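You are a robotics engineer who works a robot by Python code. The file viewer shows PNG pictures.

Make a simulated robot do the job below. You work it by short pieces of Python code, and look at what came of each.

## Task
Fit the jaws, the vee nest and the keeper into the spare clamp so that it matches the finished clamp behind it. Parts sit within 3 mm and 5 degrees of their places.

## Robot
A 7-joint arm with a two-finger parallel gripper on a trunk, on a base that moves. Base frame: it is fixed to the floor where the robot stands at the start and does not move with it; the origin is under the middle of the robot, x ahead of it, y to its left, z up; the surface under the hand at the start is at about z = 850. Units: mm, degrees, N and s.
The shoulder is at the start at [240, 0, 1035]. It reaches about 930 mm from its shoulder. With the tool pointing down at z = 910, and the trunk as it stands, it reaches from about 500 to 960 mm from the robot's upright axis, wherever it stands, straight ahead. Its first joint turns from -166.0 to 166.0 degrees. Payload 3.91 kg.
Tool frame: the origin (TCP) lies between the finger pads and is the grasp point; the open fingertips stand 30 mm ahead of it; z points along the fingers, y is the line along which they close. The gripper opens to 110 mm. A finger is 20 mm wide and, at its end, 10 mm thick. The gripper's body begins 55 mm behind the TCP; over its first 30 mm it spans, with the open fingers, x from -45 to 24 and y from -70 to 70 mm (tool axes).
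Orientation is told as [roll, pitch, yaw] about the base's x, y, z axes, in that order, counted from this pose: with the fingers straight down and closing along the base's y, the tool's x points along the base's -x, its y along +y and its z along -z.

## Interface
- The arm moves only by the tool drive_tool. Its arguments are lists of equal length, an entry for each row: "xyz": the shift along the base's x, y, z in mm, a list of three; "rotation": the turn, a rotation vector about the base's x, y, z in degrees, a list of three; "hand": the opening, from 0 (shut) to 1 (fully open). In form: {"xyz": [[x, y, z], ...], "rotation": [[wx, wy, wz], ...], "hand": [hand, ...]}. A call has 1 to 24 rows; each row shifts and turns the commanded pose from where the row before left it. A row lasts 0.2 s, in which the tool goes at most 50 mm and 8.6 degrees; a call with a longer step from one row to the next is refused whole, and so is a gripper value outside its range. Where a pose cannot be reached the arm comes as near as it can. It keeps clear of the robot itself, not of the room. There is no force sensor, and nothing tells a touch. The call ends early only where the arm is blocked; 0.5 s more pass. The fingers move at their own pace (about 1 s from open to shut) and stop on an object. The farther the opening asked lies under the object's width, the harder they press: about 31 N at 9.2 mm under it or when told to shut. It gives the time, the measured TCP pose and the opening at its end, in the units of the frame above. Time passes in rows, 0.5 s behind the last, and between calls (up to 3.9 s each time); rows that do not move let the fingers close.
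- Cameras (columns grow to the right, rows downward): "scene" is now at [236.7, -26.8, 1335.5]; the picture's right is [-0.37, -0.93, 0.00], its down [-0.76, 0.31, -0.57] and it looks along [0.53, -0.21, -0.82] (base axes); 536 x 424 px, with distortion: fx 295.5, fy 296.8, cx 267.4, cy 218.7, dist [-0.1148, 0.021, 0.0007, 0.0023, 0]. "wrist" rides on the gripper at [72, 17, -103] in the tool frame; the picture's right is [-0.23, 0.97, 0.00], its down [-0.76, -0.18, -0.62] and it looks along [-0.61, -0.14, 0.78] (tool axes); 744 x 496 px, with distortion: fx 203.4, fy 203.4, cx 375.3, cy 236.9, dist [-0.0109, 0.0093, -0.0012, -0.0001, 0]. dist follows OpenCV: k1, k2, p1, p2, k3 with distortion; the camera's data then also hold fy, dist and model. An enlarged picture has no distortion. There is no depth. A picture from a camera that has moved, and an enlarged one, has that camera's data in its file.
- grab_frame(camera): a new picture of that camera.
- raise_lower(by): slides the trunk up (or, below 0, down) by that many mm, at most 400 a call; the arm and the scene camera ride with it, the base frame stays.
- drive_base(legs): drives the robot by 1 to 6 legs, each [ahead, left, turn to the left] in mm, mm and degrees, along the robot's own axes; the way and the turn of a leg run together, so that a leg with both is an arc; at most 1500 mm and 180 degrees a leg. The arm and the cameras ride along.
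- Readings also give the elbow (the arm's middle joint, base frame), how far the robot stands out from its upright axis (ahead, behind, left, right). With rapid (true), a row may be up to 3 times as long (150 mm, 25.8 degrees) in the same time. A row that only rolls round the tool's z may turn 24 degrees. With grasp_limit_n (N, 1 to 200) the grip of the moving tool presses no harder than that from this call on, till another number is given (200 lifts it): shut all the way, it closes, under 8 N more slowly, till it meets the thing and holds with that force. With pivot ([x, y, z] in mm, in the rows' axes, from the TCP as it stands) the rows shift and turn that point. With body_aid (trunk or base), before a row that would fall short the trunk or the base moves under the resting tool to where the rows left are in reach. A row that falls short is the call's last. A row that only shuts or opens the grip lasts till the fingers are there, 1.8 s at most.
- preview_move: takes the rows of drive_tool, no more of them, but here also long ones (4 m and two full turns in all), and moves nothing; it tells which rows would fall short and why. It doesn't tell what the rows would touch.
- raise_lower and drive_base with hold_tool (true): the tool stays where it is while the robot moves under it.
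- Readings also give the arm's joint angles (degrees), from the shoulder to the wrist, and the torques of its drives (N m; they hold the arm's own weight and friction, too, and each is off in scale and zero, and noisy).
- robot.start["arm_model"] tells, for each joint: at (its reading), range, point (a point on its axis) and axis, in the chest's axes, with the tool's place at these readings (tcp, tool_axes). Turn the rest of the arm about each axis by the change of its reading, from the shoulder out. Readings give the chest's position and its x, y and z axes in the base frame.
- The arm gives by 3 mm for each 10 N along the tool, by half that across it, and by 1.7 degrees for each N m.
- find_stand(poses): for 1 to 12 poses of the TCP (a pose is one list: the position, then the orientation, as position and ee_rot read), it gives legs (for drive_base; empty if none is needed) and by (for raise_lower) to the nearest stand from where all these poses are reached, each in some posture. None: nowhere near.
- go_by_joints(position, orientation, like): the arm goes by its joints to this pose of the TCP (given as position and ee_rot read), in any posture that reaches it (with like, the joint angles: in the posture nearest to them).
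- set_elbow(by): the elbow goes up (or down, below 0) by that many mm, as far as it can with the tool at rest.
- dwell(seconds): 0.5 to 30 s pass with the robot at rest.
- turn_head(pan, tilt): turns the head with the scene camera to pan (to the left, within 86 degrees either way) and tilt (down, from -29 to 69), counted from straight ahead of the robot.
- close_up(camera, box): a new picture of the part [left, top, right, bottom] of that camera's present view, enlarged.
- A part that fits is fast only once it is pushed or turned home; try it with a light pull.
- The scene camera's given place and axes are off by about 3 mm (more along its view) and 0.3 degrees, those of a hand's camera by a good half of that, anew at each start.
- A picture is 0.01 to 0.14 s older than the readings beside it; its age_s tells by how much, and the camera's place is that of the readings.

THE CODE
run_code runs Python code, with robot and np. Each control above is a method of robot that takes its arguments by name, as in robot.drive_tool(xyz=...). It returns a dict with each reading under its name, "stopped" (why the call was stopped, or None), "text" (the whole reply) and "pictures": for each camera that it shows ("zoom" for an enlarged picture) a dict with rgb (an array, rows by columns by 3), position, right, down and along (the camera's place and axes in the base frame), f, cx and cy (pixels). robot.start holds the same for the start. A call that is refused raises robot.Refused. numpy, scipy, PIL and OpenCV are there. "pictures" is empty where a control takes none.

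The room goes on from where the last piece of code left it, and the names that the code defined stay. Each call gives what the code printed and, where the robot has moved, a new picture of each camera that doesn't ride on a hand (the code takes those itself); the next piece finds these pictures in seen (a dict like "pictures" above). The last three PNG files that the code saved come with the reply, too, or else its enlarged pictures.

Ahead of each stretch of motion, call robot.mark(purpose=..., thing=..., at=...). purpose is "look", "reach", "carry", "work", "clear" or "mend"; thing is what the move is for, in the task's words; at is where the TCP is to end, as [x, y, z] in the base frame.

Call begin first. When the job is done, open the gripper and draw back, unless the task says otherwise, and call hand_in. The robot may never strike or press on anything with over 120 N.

Request:
begin()

```text
The code runs in /workdir/runs/start0.
t: 0.0
position: [536.0, -146.1, 1166.0]
ee_rot: [0.0, 0.0, -0.1]
width: 110.0
joint angles: [-37.1, 113.4, 49.8, 110.1, 50.5, 114.8, 89.4]
joint torques: [0.5, 15.05, -7.73, -4.05, -0.08, 0.23, 0.0]
elbow: [513.3, 172.8, 1195.8]
trunk travel left (down, up): [-550.0, 132.0]
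robot x, y, heading: [-3.4, 0.4, 0.0]
stands out: [601.0, 340.0, 340.0, 340.0]
chest position: [139.9, 0.6, 1035.3]
chest axes: [[1.0, 0.0, 0.0], [0.0, 1.0, 0.0], [0.0, 0.0, 1.0]]
head pan, tilt: [-21.9, 55.2]
at 0 s; pictures: scene
```

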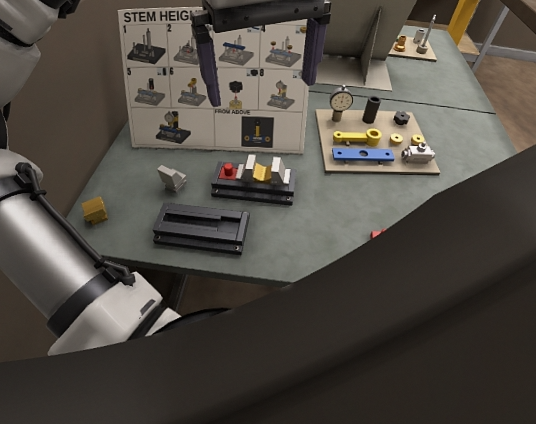

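```python
import numpy as np, cv2
from PIL import Image
print({k:(v if k!='pictures' else list(v)) for k,v in robot.start.items()})
def save(p,name,scale=1):
    im=Image.fromarray(p['rgb'])
    if scale!=1: im=im.resize((int(im.width*scale),int(im.height*scale)),Image.LANCZOS)
    im.save(name)
r=robot.close_up(camera='scene',box=[140,140,310,270]); p=r['pictures']['zoom']; print({k:v for k,v in p.items() if k!='rgb'},p['rgb'].shape); save(p,'a.png')
r=robot.grab_frame(camera='wrist'); p=r['pictures']['wrist']; print({k:v for k,v in p.items() if k!='rgb'},p['rgb'].shape); save(p,'b.png',2)
r=robot.grab_frame(camera='scene'); p=r['pictures']['scene']; print({k:v for k,v in p.items() if k!='rgb'},p['rgb'].shape); save(p,'c.png',2)
```

```text
{'stopped': None, 'text': 't: 0.0\nposition: [536.0, -146.1, 1166.0]\nee_rot: [0.0, 0.0, -0.1]\nwidth: 110.0\njoint angles: [-37.1, 113.4, 49.8, 110.1, 50.5, 114.8, 89.4]\njoint torques: [0.5, 15.05, -7.73, -4.05, -0.08, 0.23, 0.0]\nelbow: [513.3, 172.8, 1195.8]\ntrunk travel left (down, up): [-550.0, 132.0]\nrobot x, y, heading: [-3.4, 0.4, 0.0]\nstands out: [601.0, 340.0, 340.0, 340.0]\nchest position: [139.9, 0.6, 1035.3]\nchest axes: [[1.0, 0.0, 0.0], [0.0, 1.0, 0.0], [0.0, 0.0, 1.0]]\nhead pan, tilt: [-21.9, 55.2]', 't': 0.0, 'position': [536.0, -146.1, 1166.0], 'ee_rot': [0.0, 0.0, -0.1], 'width': 110.0, 'joint angles': [-37.1, 113.4, 49.8, 110.1, 50.5, 114.8, 89.4], 'joint torques': [0.5, 15.05, -7.73, -4.05, -0.08, 0.23, 0.0], 'elbow': [513.3, 172.8, 1195.8], 'trunk travel left (down, up)': [-550.0, 132.0], 'robot x, y, heading': [-3.4, 0.4, 0.0], 'stands out': [601.0, 340.0, 340.0, 340.0], 'chest position': [139.9, 0.6, 1035.3], 'chest axes': [[1.0, 0.0, 0.0], [0.0, 1.0, 0.0], [0.0, 0.0, 1.0]], 'head pan, tilt': [-21.9, 55.2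], 'pictures': ['scene', 'wrist'], 'arm_model': {'at': [-37.13, 113.42, 49.78, 110.06, 50.54, 114.83, 89.37], 'range': [[-164.0, 164.0], [-66.0, 124.0], [-147.0, 147.0], [2.0, 147.0], [-164.0, 164.0], [-115.0, 115.0], [-172.0, 172.0]], 'point': [[100.0, 0.0, 100.0], [100.0, 0.0, 0.0], [179.0, 59.8, 42.9], [372.4, 172.4, 164.0], [398.6, 77.0, 232.8], [396.0, -145.1, 335.6], [396.0, -145.1, 265.6]], 'axis': [[0.0, 0.0, -1.0], [0.6036, -0.7973, 0.0], [0.7316, 0.5539, 0.3975], [0.6318, -0.3317, -0.7006], [-0.0103, -0.9074, 0.4202], [0.9999, -0.0114, -0.0001], [-0.0001, -0.0004, -1.0]], 'slides': [False, False, False, False, False, False, False], 'tcp': [396.0, -145.2, 130.6], 'tool_axes': [[-1.0, 0.0004, 0.0001], [0.0004, 1.0, -0.0004], [-0.0001, -0.0004, -1.0]]}}
{'position': array([ 236.7,  -26.8, 1335.5]), 'right': array([-0.3732, -0.9277,  0.    ]), 'down': array([-0.7615,  0.3063, -0.5713]), 'along': array([ 0.53  , -0.2132, -0.8208]), 'f': 905.9, 'cx': 404.1, 'cy': 254.3, 'age_s': 0.081} (421, 536, 3)
{'position': array([ 463.5, -127.5, 1268.5]), 'right': array([ 0.2284,  0.9736, -0.0013]), 'down': array([ 0.762 , -0.1779,  0.6227]), 'along': array([ 0.606 , -0.1432, -0.7824]), 'f': 203.4, 'cx': 375.3, 'cy': 236.9, 'fy': 203.4, 'dist': array([-0.0109,  0.0093, -0.0012, -0.0001,  0.    ]), 'model': 'radial', 'age_s': 0.076} (496, 744, 3)
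{'position': array([ 236.7,  -26.8, 1335.5]), 'right': array([-0.3732, -0.9277,  0.    ]), 'down': array([-0.7615,  0.3063, -0.5713]), 'along': array([ 0.53  , -0.2132, -0.8208]), 'f': 295.5, 'cx': 267.4, 'cy': 218.7, 'fy': 296.8, 'dist': array([-0.1148,  0.021 ,  0.0007,  0.0023,  0.    ]), 'model': 'radial', 'age_s': 0.081} (424, 536, 3)
at 0 s; pictures: a.png, b.png, c.png
```

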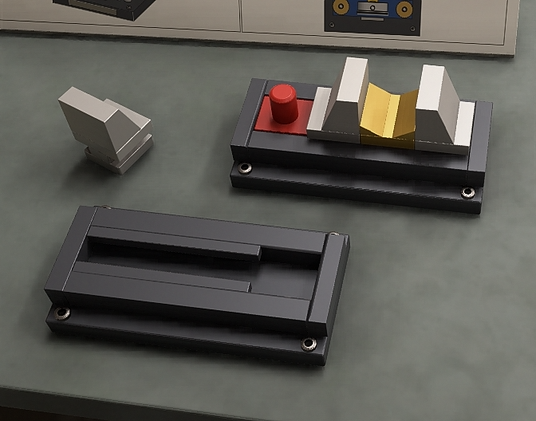

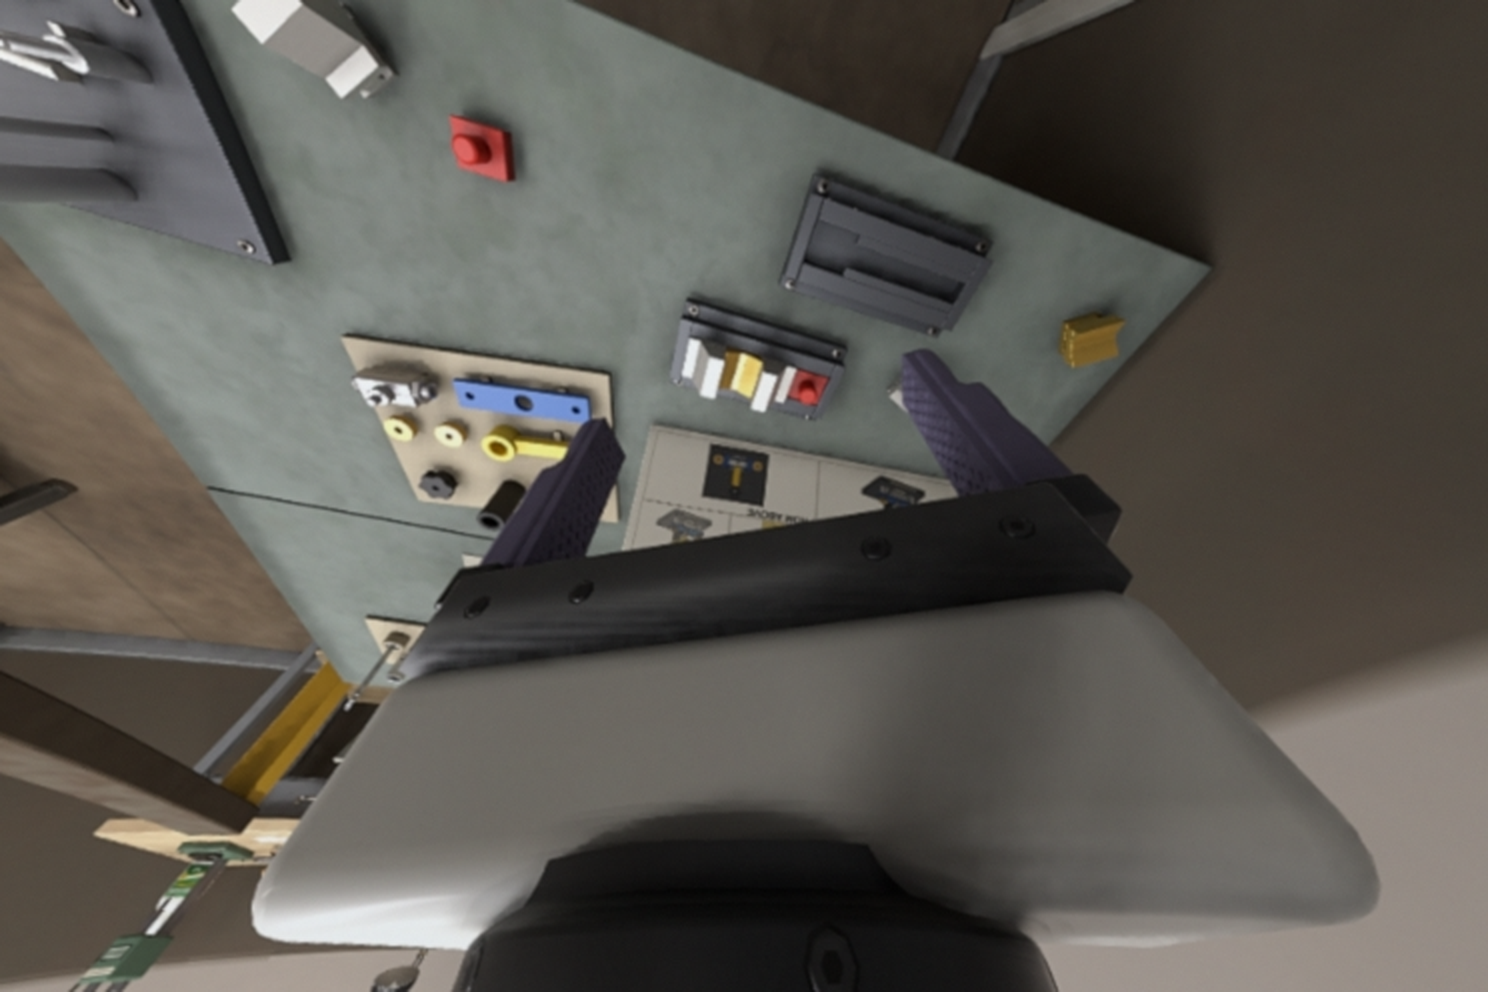

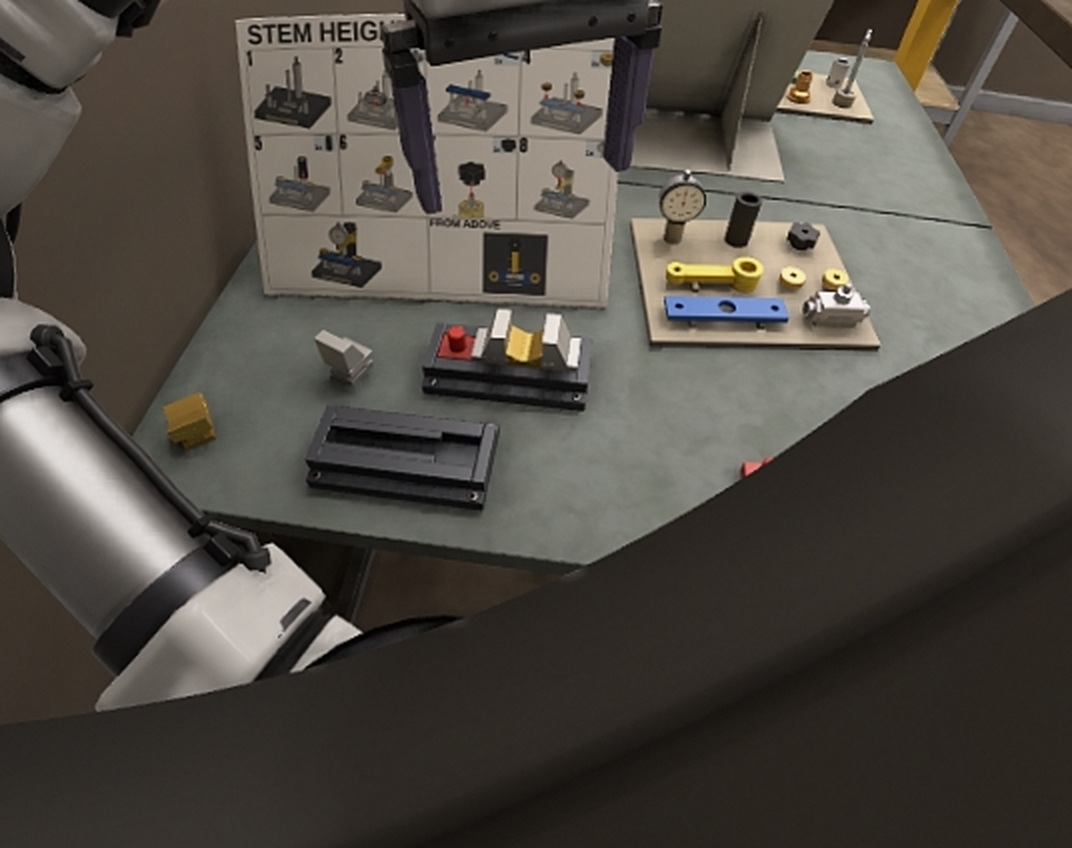

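```python
Z={}
def zoom(cam,box,name,scale=2):
    r=robot.close_up(camera=cam,box=box); p=r['pictures']['zoom']; Z[name]=p; save(p,name+'.png',scale); 
    print(name,{k:v for k,v in p.items() if k!='rgb'},p['rgb'].shape)
    return p
zoom('scene',[205,145,301,217],'fin')
zoom('scene',[147,192,255,264],'spare')
zoom('scene',[130,145,220,213],'jaw1')
```

```text
fin {'position': array([ 236.7,  -26.8, 1335.5]), 'right': array([-0.3732, -0.9277,  0.    ]), 'down': array([-0.7615,  0.3063, -0.5713]), 'along': array([ 0.53  , -0.2132, -0.8208]), 'f': 1630.2, 'cx': 349.3, 'cy': 420.4, 'age_s': 0.081} (421, 536, 3)
spare {'position': array([ 236.7,  -26.8, 1335.5]), 'right': array([-0.3732, -0.9277,  0.    ]), 'down': array([-0.7615,  0.3063, -0.5713]), 'along': array([ 0.53  , -0.2132, -0.8208]), 'f': 1425.7, 'cx': 595.6, 'cy': 164.6, 'age_s': 0.081} (421, 536, 3)
jaw1 {'position': array([ 236.7,  -26.8, 1335.5]), 'right': array([-0.3732, -0.9277,  0.    ]), 'down': array([-0.7615,  0.3063, -0.5713]), 'along': array([ 0.53  , -0.2132, -0.8208]), 'f': 1666.9, 'cx': 804.1, 'cy': 441.4, 'age_s': 0.081} (421, 536, 3)
at 0 s; pictures: fin.png, spare.png, jaw1.png
```

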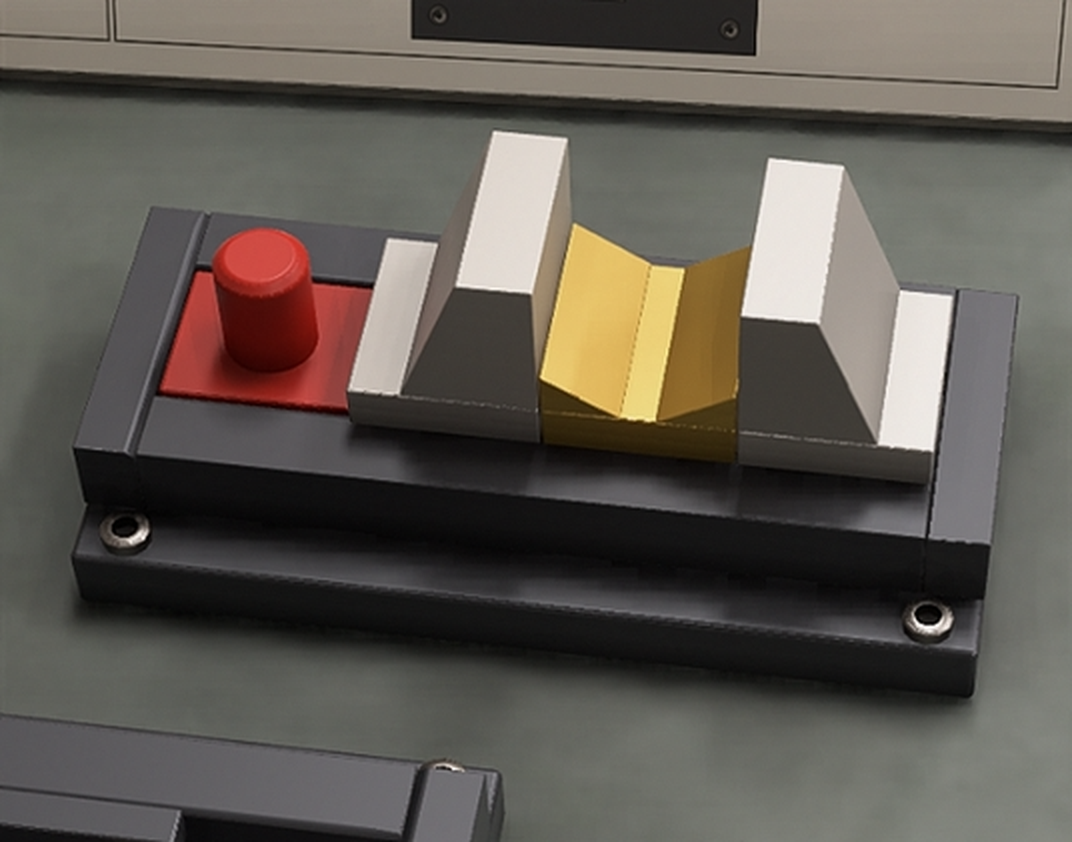

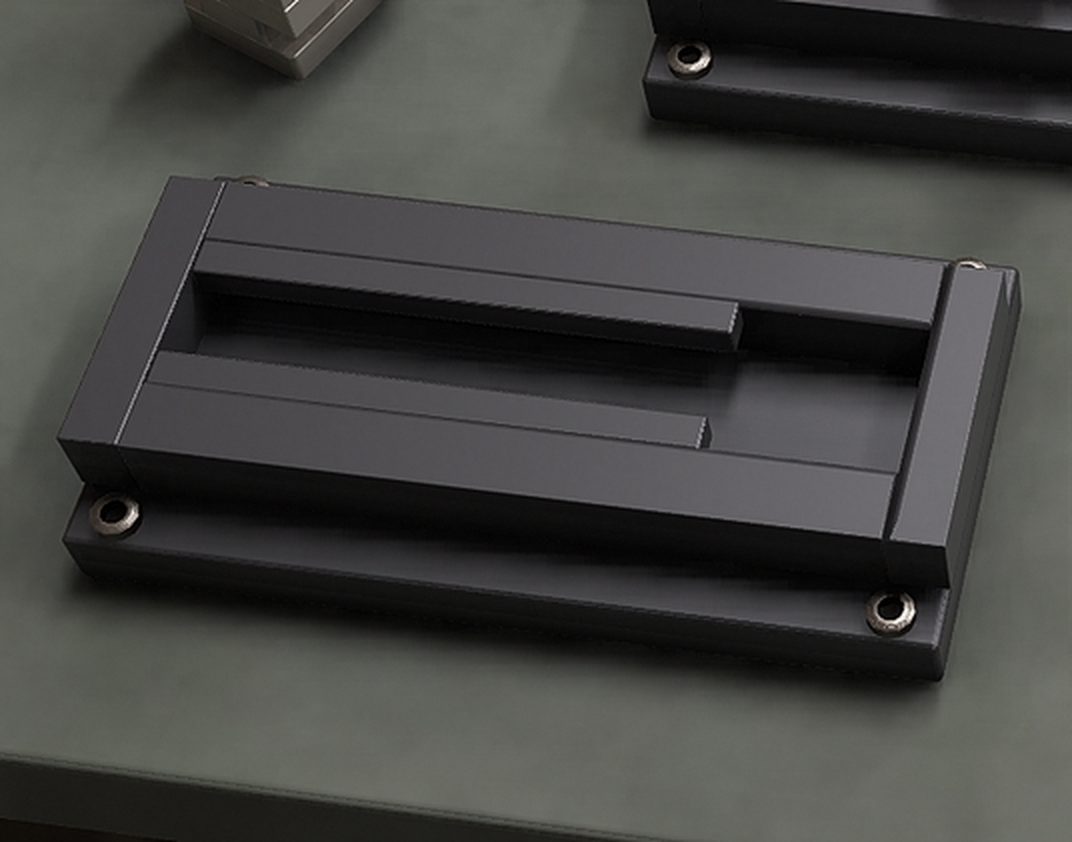

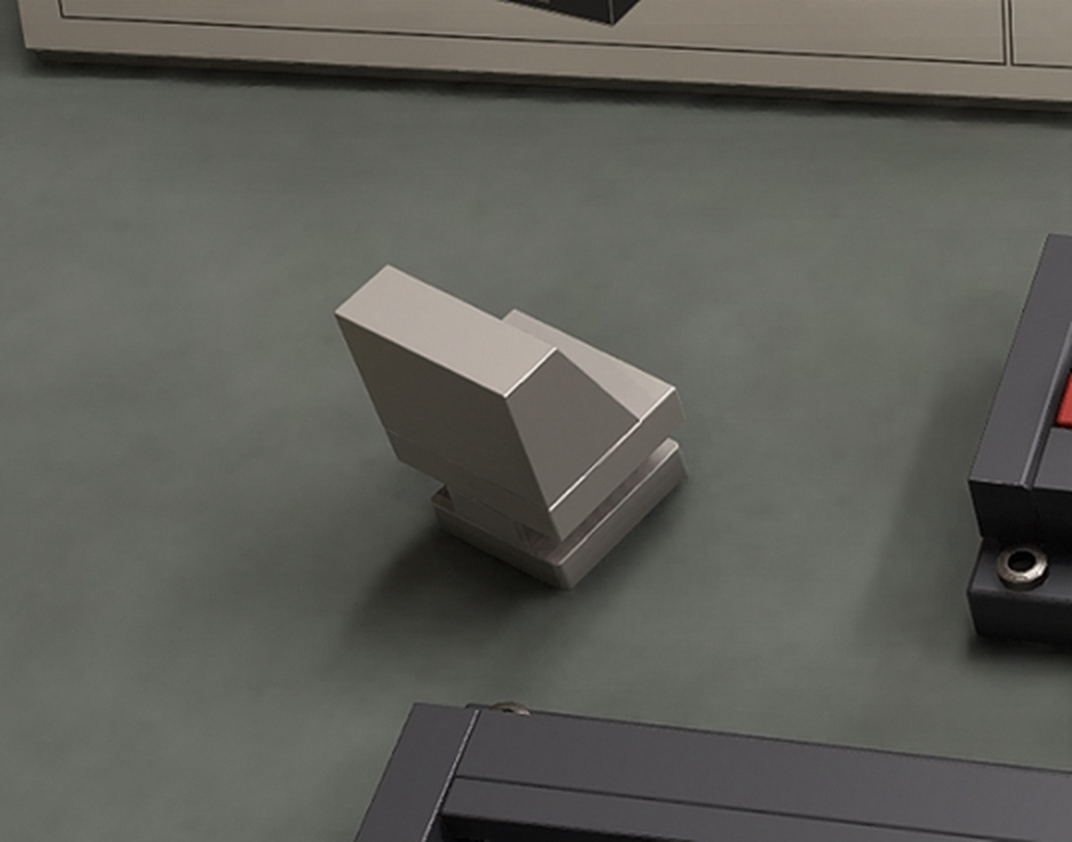

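```python
zoom('scene',[55,178,135,241],'vee')
zoom('wrist',[100,0,280,120],'w_jaw2',2)
zoom('wrist',[380,70,580,203],'w_spare',2)
```

```text
vee {'position': array([ 236.7,  -26.8, 1335.5]), 'right': array([-0.3732, -0.9277,  0.    ]), 'down': array([-0.7615,  0.3063, -0.5713]), 'along': array([ 0.53  , -0.2132, -0.8208]), 'f': 1723.5, 'cx': 1329.4, 'cy': 268.7, 'age_s': 0.081} (421, 536, 3)
w_jaw2 {'position': array([ 463.5, -127.5, 1268.5]), 'right': array([ 0.2284,  0.9736, -0.0013]), 'down': array([ 0.762 , -0.1779,  0.6227]), 'along': array([ 0.606 , -0.1432, -0.7824]), 'f': 845.5, 'cx': 1129.8, 'cy': 975.1, 'age_s': 0.076} (500, 744, 3)
w_spare {'position': array([ 463.5, -127.5, 1268.5]), 'right': array([ 0.2284,  0.9736, -0.0013]), 'down': array([ 0.762 , -0.1779,  0.6227]), 'along': array([ 0.606 , -0.1432, -0.7824]), 'f': 755.7, 'cx': -17.5, 'cy': 622.8, 'age_s': 0.076} (500, 744, 3)
at 0 s; pictures: vee.png, w_jaw2.png, w_spare.png
```

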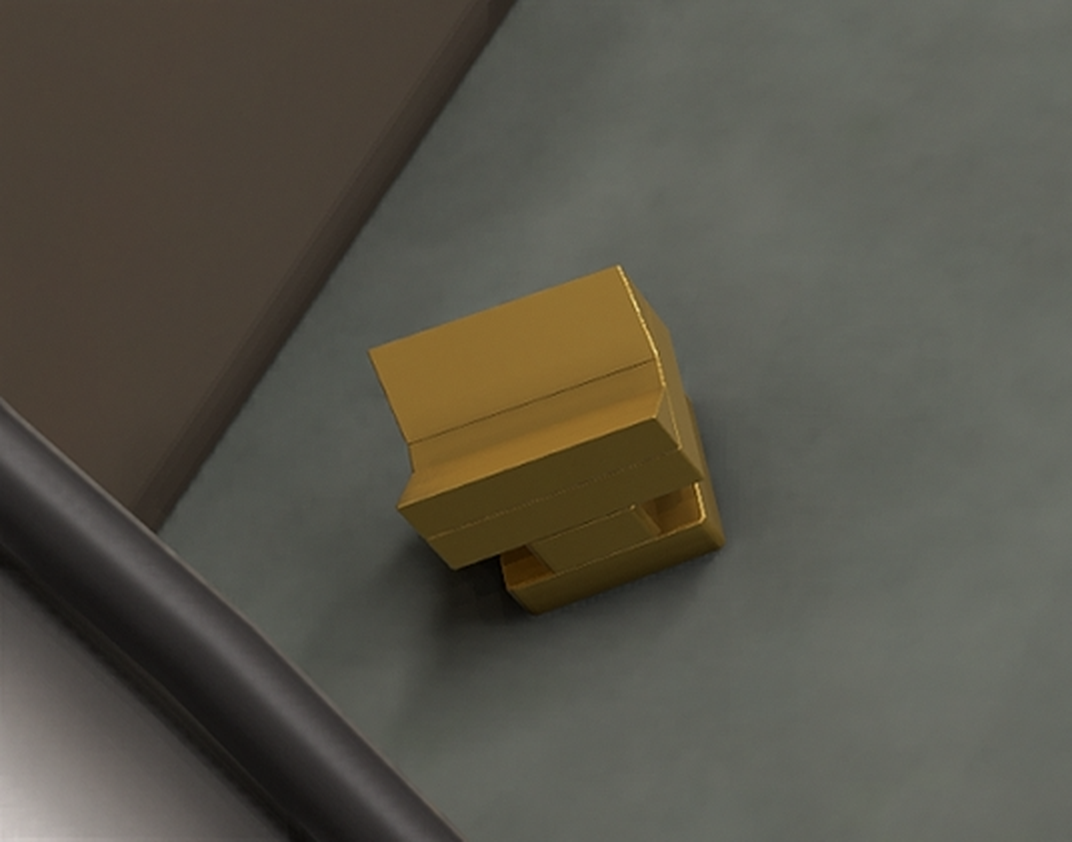

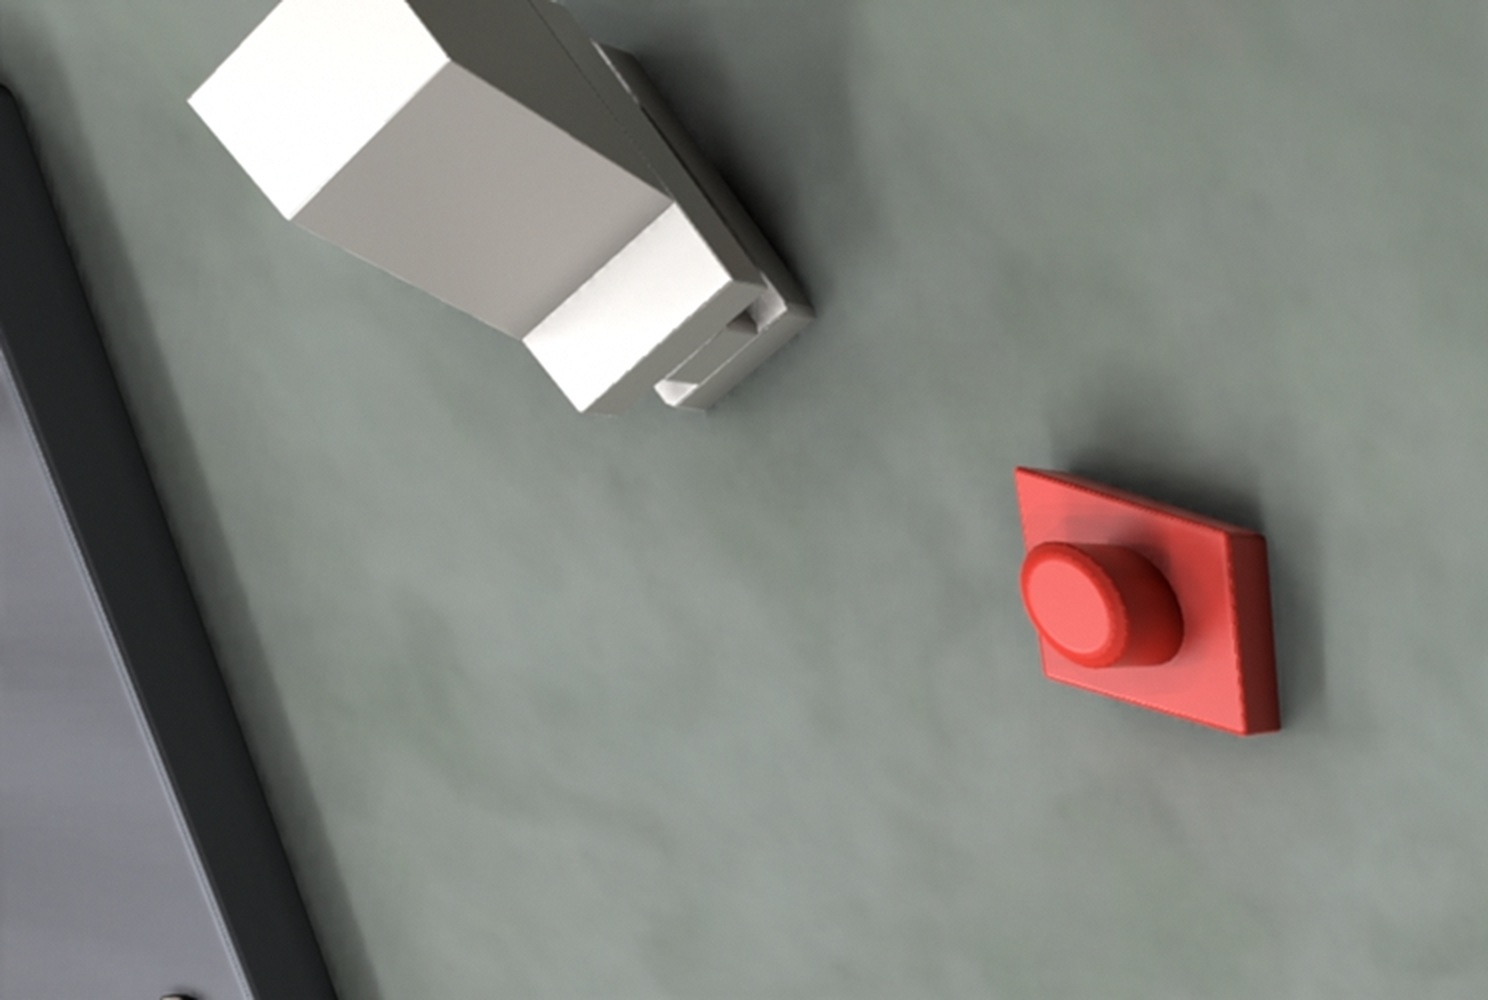

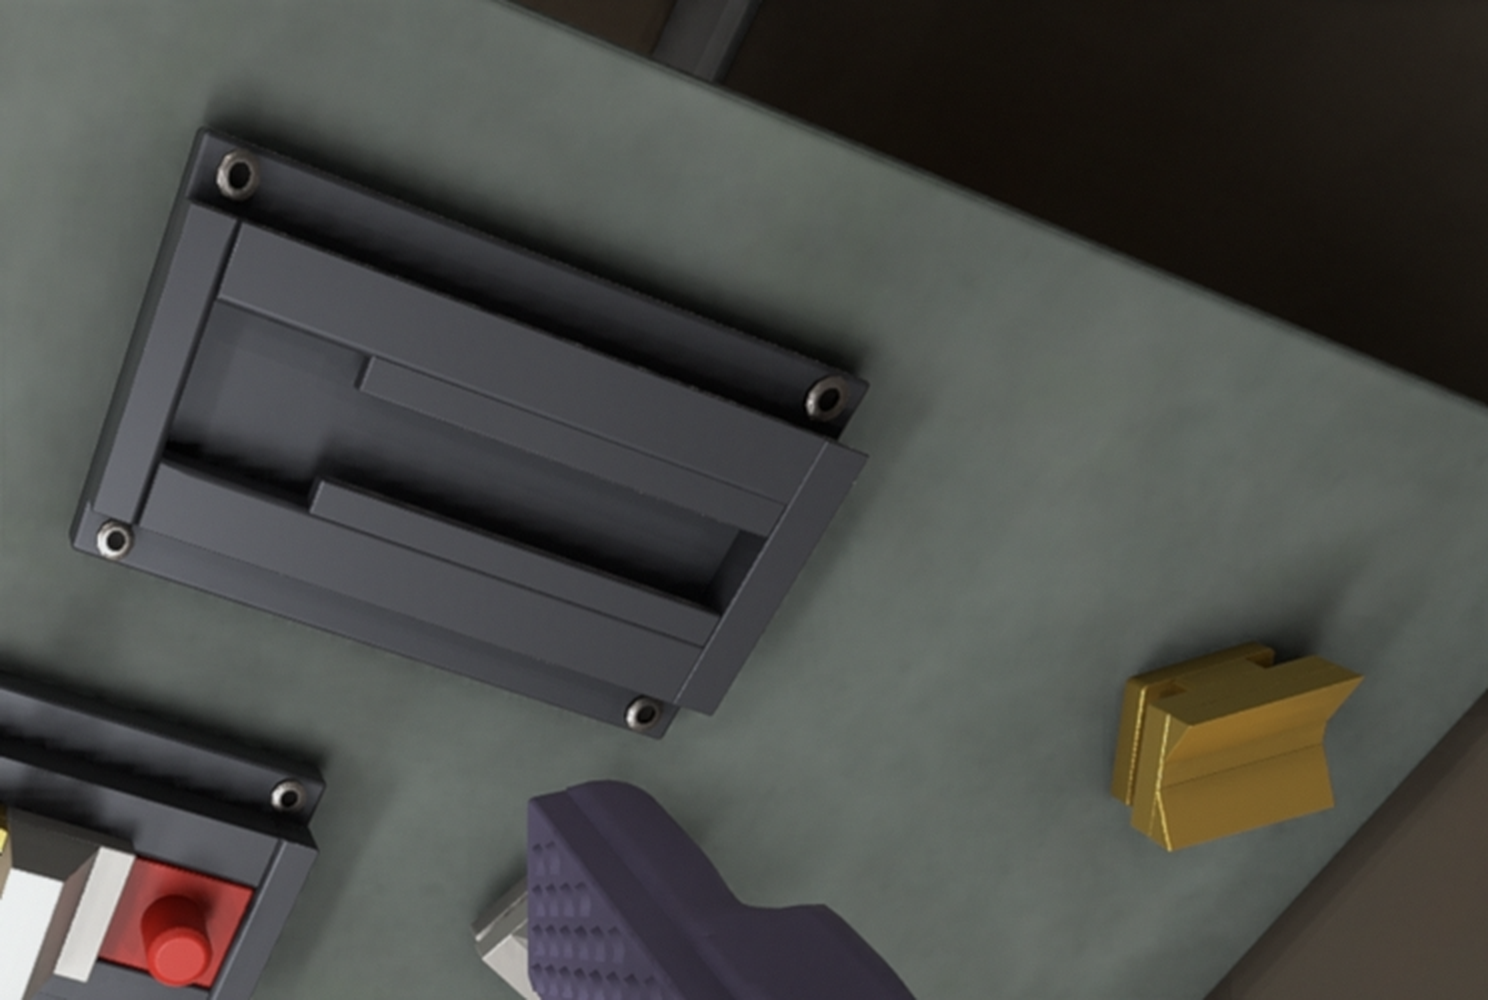

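```python
def cam(p):
    R=np.array([p['right'],p['down'],p['along']],float)
    U,S,Vt=np.linalg.svd(R); R=U@Vt
    return np.array(p['position'],float),R
def ray(p,uv,s=2):
    C,R=cam(p)
    u=(uv[0]+0.5)/s-0.5; v=(uv[1]+0.5)/s-0.5
    if 'dist' in p and p.get('dist') is not None:
        K=np.array([[p['f'],0,p['cx']],[0,p.get('fy',p['f']),p['cy']],[0,0,1]])
        x,y=cv2.undistortPointsIter(np.array([[[u,v]]],float),K,np.array(p['dist'],float),None,None,(3,100,1e-9))[0,0]
    else:
        x=(u-p['cx'])/p['f']; y=(v-p['cy'])/p['f']
    d=R.T@np.array([x,y,1.]); return C,d/np.linalg.norm(d)
def onz(p,uv,z,s=2):
    C,d=ray(p,uv,s); return C+d*(z-C[2])/d[2]
def proj(p,X,s=2):
    C,R=cam(p); X=np.atleast_2d(X); Y=(X-C)@R.T
    if 'dist' in p and p.get('dist') is not None:
        K=np.array([[p['f'],0,p['cx']],[0,p.get('fy',p['f']),p['cy']],[0,0,1]])
        uv=cv2.projectPoints(Y,np.zeros(3),np.zeros(3),K,np.array(p['dist'],float))[0][:,0]
    else:
        uv=np.c_[Y[:,0]/Y[:,2]*p['f']+p['cx'],Y[:,1]/Y[:,2]*p['f']+p['cy']]
    return (uv+0.5)*s-0.5
def tri(obs):
    A=np.zeros((3,3)); b=np.zeros(3); rs=[]
    for o in obs:
        C,d=ray(*o); M=np.eye(3)-np.outer(d,d); A+=M; b+=M@C; rs.append((C,M))
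    X=np.linalg.solve(A,b)
    return X,[round(float(np.linalg.norm(M@(X-C))),2) for C,M in rs]
np.set_printoptions(precision=2,suppress=True,linewidth=150)
S=Z['spare'];W=Z['w_spare']
pairs={'scrFL':((115,514),(826,398)),'scrFR':((891,611),(237,175)),'topFL':((58,438),(868,455)),'topFR':((945,546),(189,199)),'topBL':((170,177),(711,714)),'topBR':((1003,271),(93,508)),
'lipF_tip':((701,417),(358,386)),'lipB_tip':((730,332),(322,480)),'lipB_root':((738,302),(310,511)),'lipF_root':((695,447),(371,356)),'winFR':((897,473),(217,299)),'winBR':((933,324),(162,462)),'slotFL':((158,351),(767,537)),'slotBL':((193,271),(720,614))}
for k,(a,b) in pairs.items(): print(k,*tri([(S,a),(W,b)]))
V=Z['vee']
for k,(a,b) in {'v1':((370,351),(1333,804)),'v2':((620,266),(1170,850)),'v3':((657,417),(1190,725)),'v4':((398,508),(1362,676)),'foot':((724,545),(1124,692))}.items(): print(k,*tri([(V,a),(W,b)]))
```

```text
scrFL [574.69  56.7  866.16] [2.79, 2.79]
scrFR [499.45 -73.99 867.39] [1.99, 1.99]
topFL [585.52  61.31 880.  ] [2.79, 2.79]
topFR [499.97 -86.15 882.78] [2.13, 2.13]
topBL [639.95  30.07 880.26] [2.94, 2.94]
topBR [ 553.86 -116.66  884.28] [1.9, 1.9]
lipF_tip [543.62 -53.19 882.24] [2.94, 2.94]
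lipB_tip [560.87 -63.34 882.19] [2.26, 2.26]
lipB_root [566.78 -66.77 882.7 ] [2.23, 2.23]
lipF_root [538.4  -50.04 881.23] [2.64, 2.64]
winFR [519.29 -82.86 881.31] [1.8, 1.8]
winBR [548.04 -99.72 882.95] [1.55, 1.55]
slotFL [598.86  40.22 879.65] [2.75, 2.75]
slotBL [614.36  30.13 880.91] [2.83, 2.83]
v1 [701.61 191.27 883.4 ] [3.41, 3.41]
v2 [705.28 151.92 883.78] [3.13, 3.13]
v3 [669.41 148.07 884.08] [3.1, 3.1]
v4 [666.7  188.13 882.77] [3.33, 3.33]
foot [676.08 155.73 843.44] [2.36, 2.36]
at 0 s; pictures: none, as the robot has not moved
```

```python
J=Z['w_jaw2']
for k,uv,z in [('keeper top',(1068,605),880),('keeper c1',(1016,467),855),('c2',(1228,533),855),('c3',(1245,734),855),('c4',(1046,677),855),('j2 foot',(814,314),846),('j2 foot',(705,409),846),('j2 top',(189,100),908),('j2 top',(290,219),908),('j2 top',(450,59),908)]:
    print(k,onz(J,uv,z))
A=Z['jaw1']
for uv,z in [((335,314),908),((388,265),908),((556,348),908),((505,396),908),((567,589),846),((688,474),846),((440,530),846)]:
    print('jaw1',onz(A,uv,z))
F=Z['fin']
for uv,z in [((74,447),882),((151,207),882),((1018,295),882),((990,545),882)]:
    print('fin',onz(F,uv,z))
zoom('wrist',[0,0,240,160],'w_left',2)
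zoom('scene',[100,0,330,170],'sheet',2)
zoom('wrist',[320,130,440,210],'w_fin',2)
```

```text
keeper top [ 414.41 -336.79  880.  ]
keeper c1 [ 391.7  -346.54  855.  ]
c2 [ 408.89 -314.08  855.  ]
c3 [ 436.83 -329.13  855.  ]
c4 [ 419.89 -361.67  855.  ]
j2 foot [ 363.74 -372.81  846.  ]
j2 foot [ 369.95 -401.97  846.  ]
j2 top [ 338.36 -408.75  908.  ]
j2 top [ 351.6  -405.83  908.  ]
j2 top [ 343.75 -368.13  908.  ]
jaw1 [711.13  25.78 908.  ]
jaw1 [719.85  14.88 908.  ]
jaw1 [688.28  -8.88 908.  ]
jaw1 [680.19   1.71 908.  ]
jaw1 [690.29   4.75 846.  ]
jaw1 [710.49 -23.27 846.  ]
jaw1 [714.15  24.43 846.  ]
fin [655.18 -70.46 882.  ]
fin [ 710.16 -101.46  882.  ]
fin [ 625.17 -249.01  882.  ]
fin [ 570.49 -217.8   882.  ]
w_left {'position': array([ 463.5, -127.5, 1268.5]), 'right': array([ 0.23,  0.97, -0.  ]), 'down': array([ 0.76, -0.18,  0.62]), 'along': array([ 0.61, -0.14, -0.78]), 'f': 629.2, 'cx': 1126.5, 'cy': 722.5, 'age_s': 0.076} (500, 744, 3)
sheet {'position': array([ 236.7,  -26.8, 1335.5]), 'right': array([-0.37, -0.93,  0.  ]), 'down': array([-0.76,  0.31, -0.57]), 'along': array([ 0.53, -0.21, -0.82]), 'f': 623.2, 'cx': 395.4, 'cy': 518.4, 'age_s': 0.081} (421, 536, 3)
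w_fin {'position': array([ 463.5, -127.5, 1268.5]), 'right': array([ 0.23,  0.97, -0.  ]), 'down': array([ 0.76, -0.18,  0.62]), 'along': array([ 0.61, -0.14, -0.78]), 'f': 1258.3, 'cx': 342.7, 'cy': 664.2, 'age_s': 0.076} (500, 744, 3)
at 0 s; pictures: w_left.png, sheet.png, w_fin.png
```

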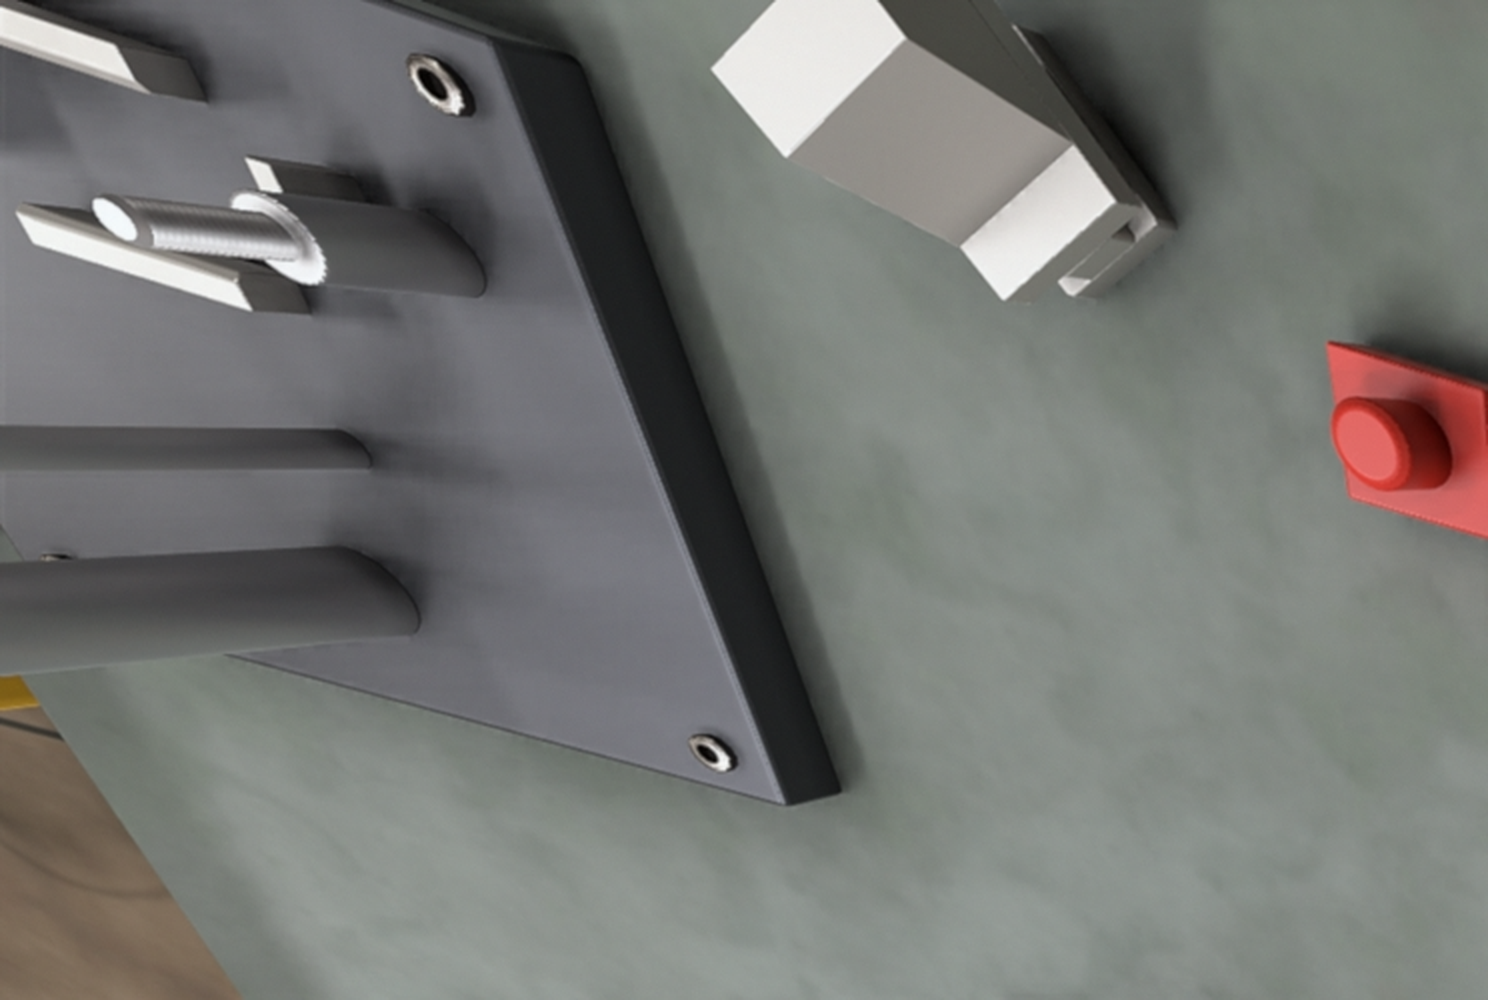

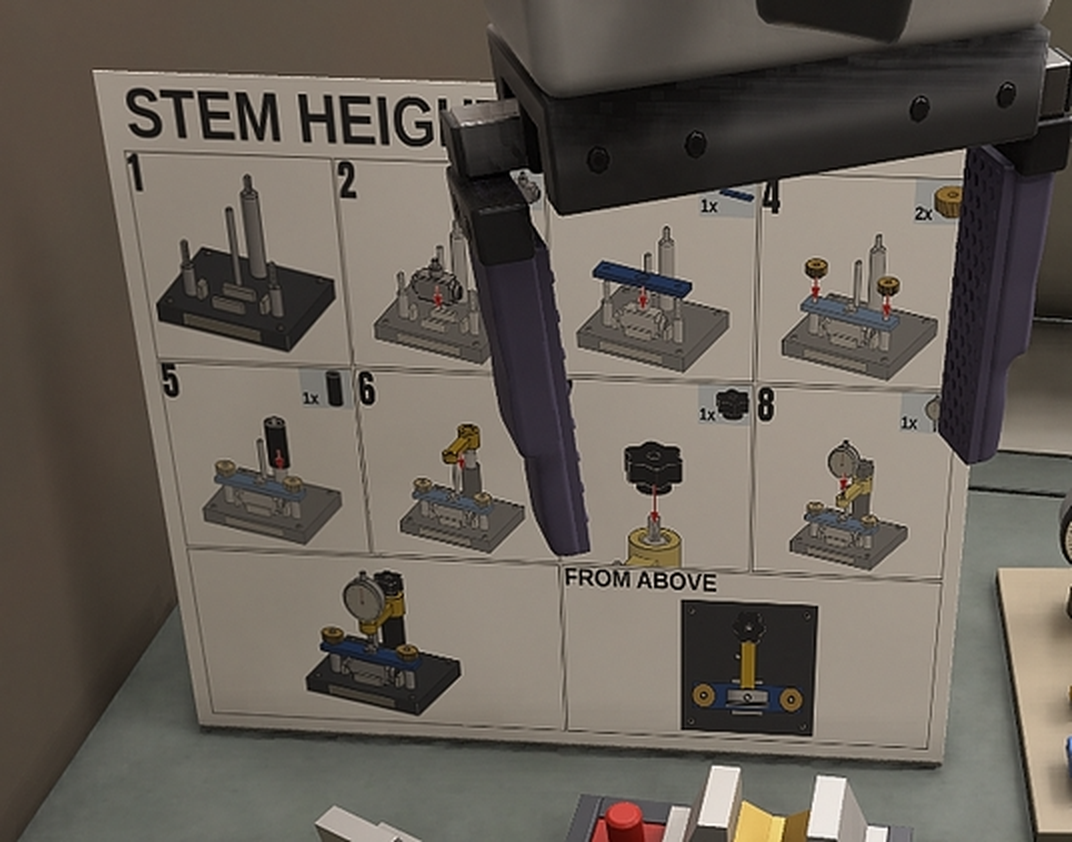

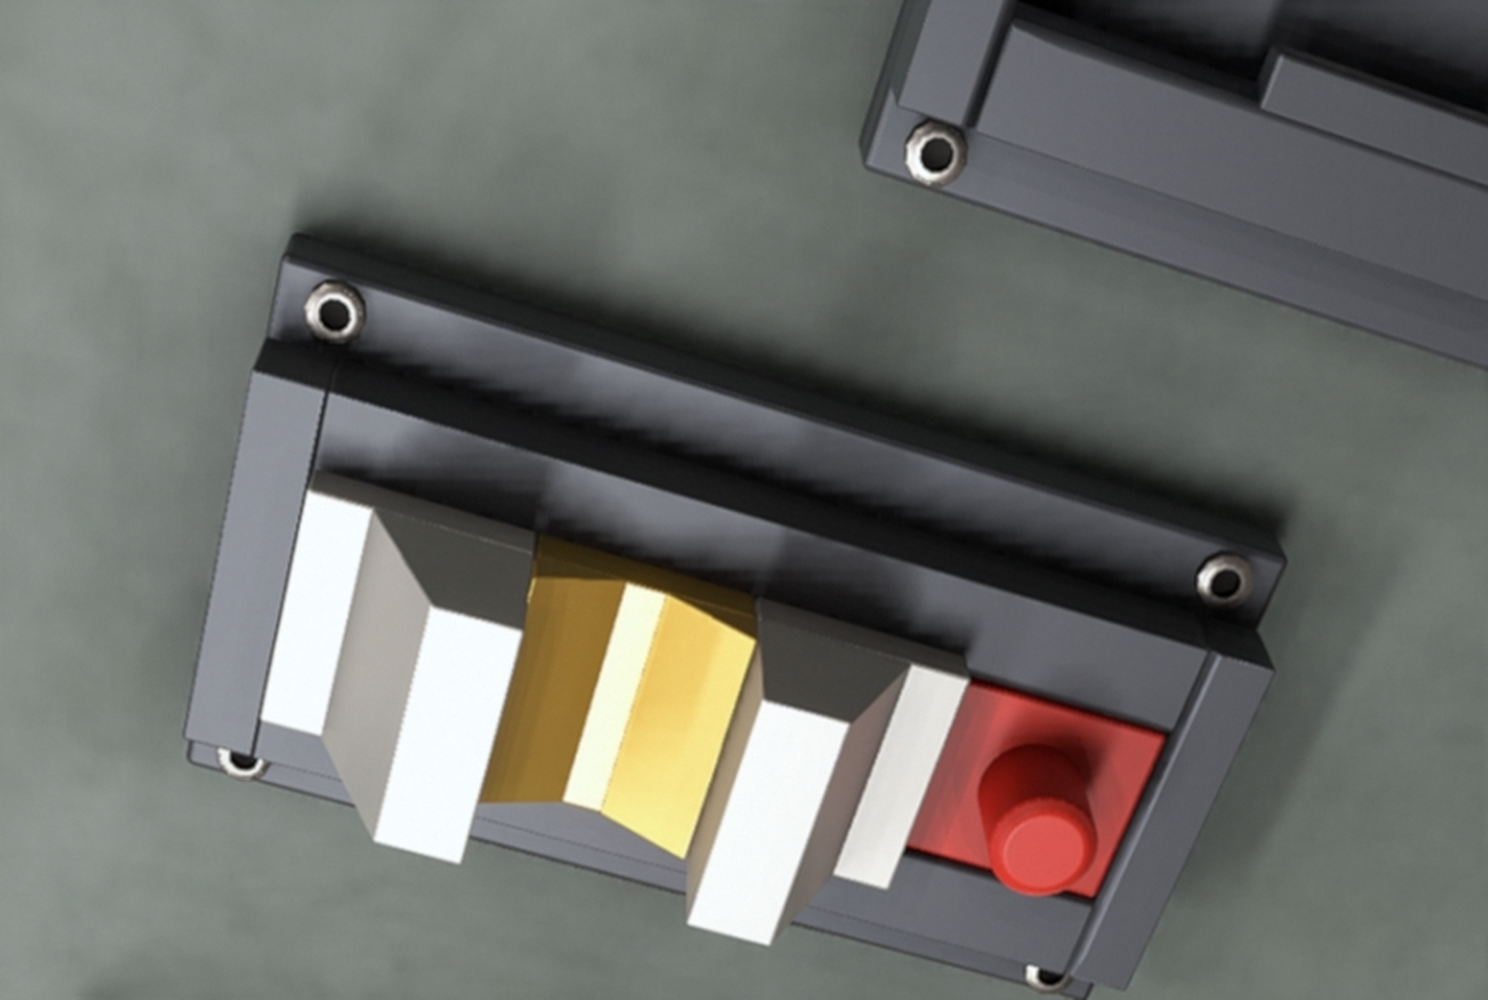

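```python
Lp=Z['w_left']
for k,uv,z in [('plate corner bottom',(841,791),848),('plate corner bottom2',(580,62),848),('stud foot',(440,255),866),('thin post foot',(345,447),866),('thick post foot',(370,592),866)]:
    print(k,onz(Lp,uv,z))
# stud top
P=onz(Lp,(440,255),866)
for h in range(0,160,20): print(h,proj(Lp,P+[0,0,h]))
Sh=Z['sheet']
print('sheet bottom',onz(Sh,(200,724),848),onz(Sh,(941,762),848))
print('table left edge',onz(V,(165,525),848),onz(V,(520,0),848),onz(Sh,(20,840),848),onz(Sh,(177,605),848))
sc=robot.grab_frame(camera='scene')['pictures']['scene']; wr=robot.grab_frame(camera='wrist')['pictures']['wrist']
print('corner',onz(wr,(1212,267),848),onz(wr,(1050,443),848),onz(wr,(575,0),848))
for uv in [(0,725),(300,668),(580,572),(870,388),(1071,292)]:
    print('occl',onz(sc,uv,850))
r=robot.find_stand(poses=[[350,-390,915,0,0,12],[530,-75,915,0,0,60],[600,20,915,0,0,60],[686,170,900,0,0,5],[700,10,915,0,0,127],[414,-337,895,0,0,60]]); print(r['text'])
```

```text
plate corner bottom [ 445.75 -562.69  848.  ]
plate corner bottom2 [ 309.85 -484.01  848.  ]
stud foot [ 333.04 -532.42  866.  ]
thin post foot [ 354.57 -594.42  866.  ]
thick post foot [ 378.97 -622.65  866.  ]
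0 [[440. 255.]]
20 [[337.88 244.37]]
40 [[223.58 232.47]]
60 [[ 94.79 219.06]]
80 [[-51.42 203.84]]
100 [[-218.86  186.4 ]]
120 [[-412.51  166.24]]
140 [[-639.03  142.66]]
sheet bottom [883.49  81.14 848.  ] [ 695.26 -302.13  848.  ]
table left edge [714.83 245.34 848.  ] [823.36 182.95 848.  ] [825.08 181.74 848.  ] [1002.47   81.1   848.  ]
corner [646.78 271.94 848.  ] [825.8  170.04 848.  ] [ 359.23 -227.15  848.  ]
occl [449.62 364.95 850.  ]
occl [411.47 109.28 850.  ]
occl [ 404.56 -136.14  850.  ]
occl [ 474.64 -520.42  850.  ]
occl [ 502.89 -919.39  850.  ]
legs: []
by: 0.0
at 0 s; pictures: scene
```

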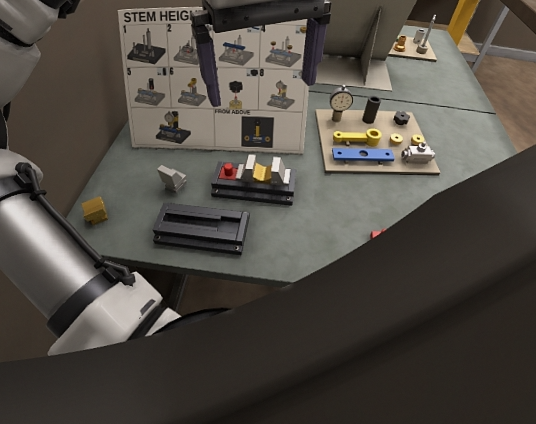

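```python
p=zoom('wrist',[440,0,680,160],'w_wall',2)
im=np.clip((p['rgb']/255.)**0.55*255,0,255).astype(np.uint8); Image.fromarray(im).resize((1488,1000),Image.LANCZOS).save('w_wall.png')
p=zoom('scene',[0,150,240,340],'s_wall',2)
im=np.clip((p['rgb']/255.)**0.55*255,0,255).astype(np.uint8); Image.fromarray(im).resize((1072,842),Image.LANCZOS).save('s_wall.png')
im=np.clip((wr['rgb']/255.)**0.55*255,0,255).astype(np.uint8); Image.fromarray(im).resize((1488,992),Image.LANCZOS).save('w_all.png')
```

```text
w_wall {'position': array([ 463.5, -127.5, 1268.5]), 'right': array([ 0.23,  0.97, -0.  ]), 'down': array([ 0.76, -0.18,  0.62]), 'along': array([ 0.61, -0.14, -0.78]), 'f': 633.8, 'cx': -192.2, 'cy': 732.4, 'age_s': 0.076} (500, 744, 3)
s_wall {'position': array([ 236.7,  -26.8, 1335.5]), 'right': array([-0.37, -0.93,  0.  ]), 'down': array([-0.76,  0.31, -0.57]), 'along': array([ 0.53, -0.21, -0.82]), 'f': 574.1, 'cx': 589.3, 'cy': 152.6, 'age_s': 0.081} (421, 536, 3)
at 0 s; pictures: w_wall.png, s_wall.png, w_all.png
```

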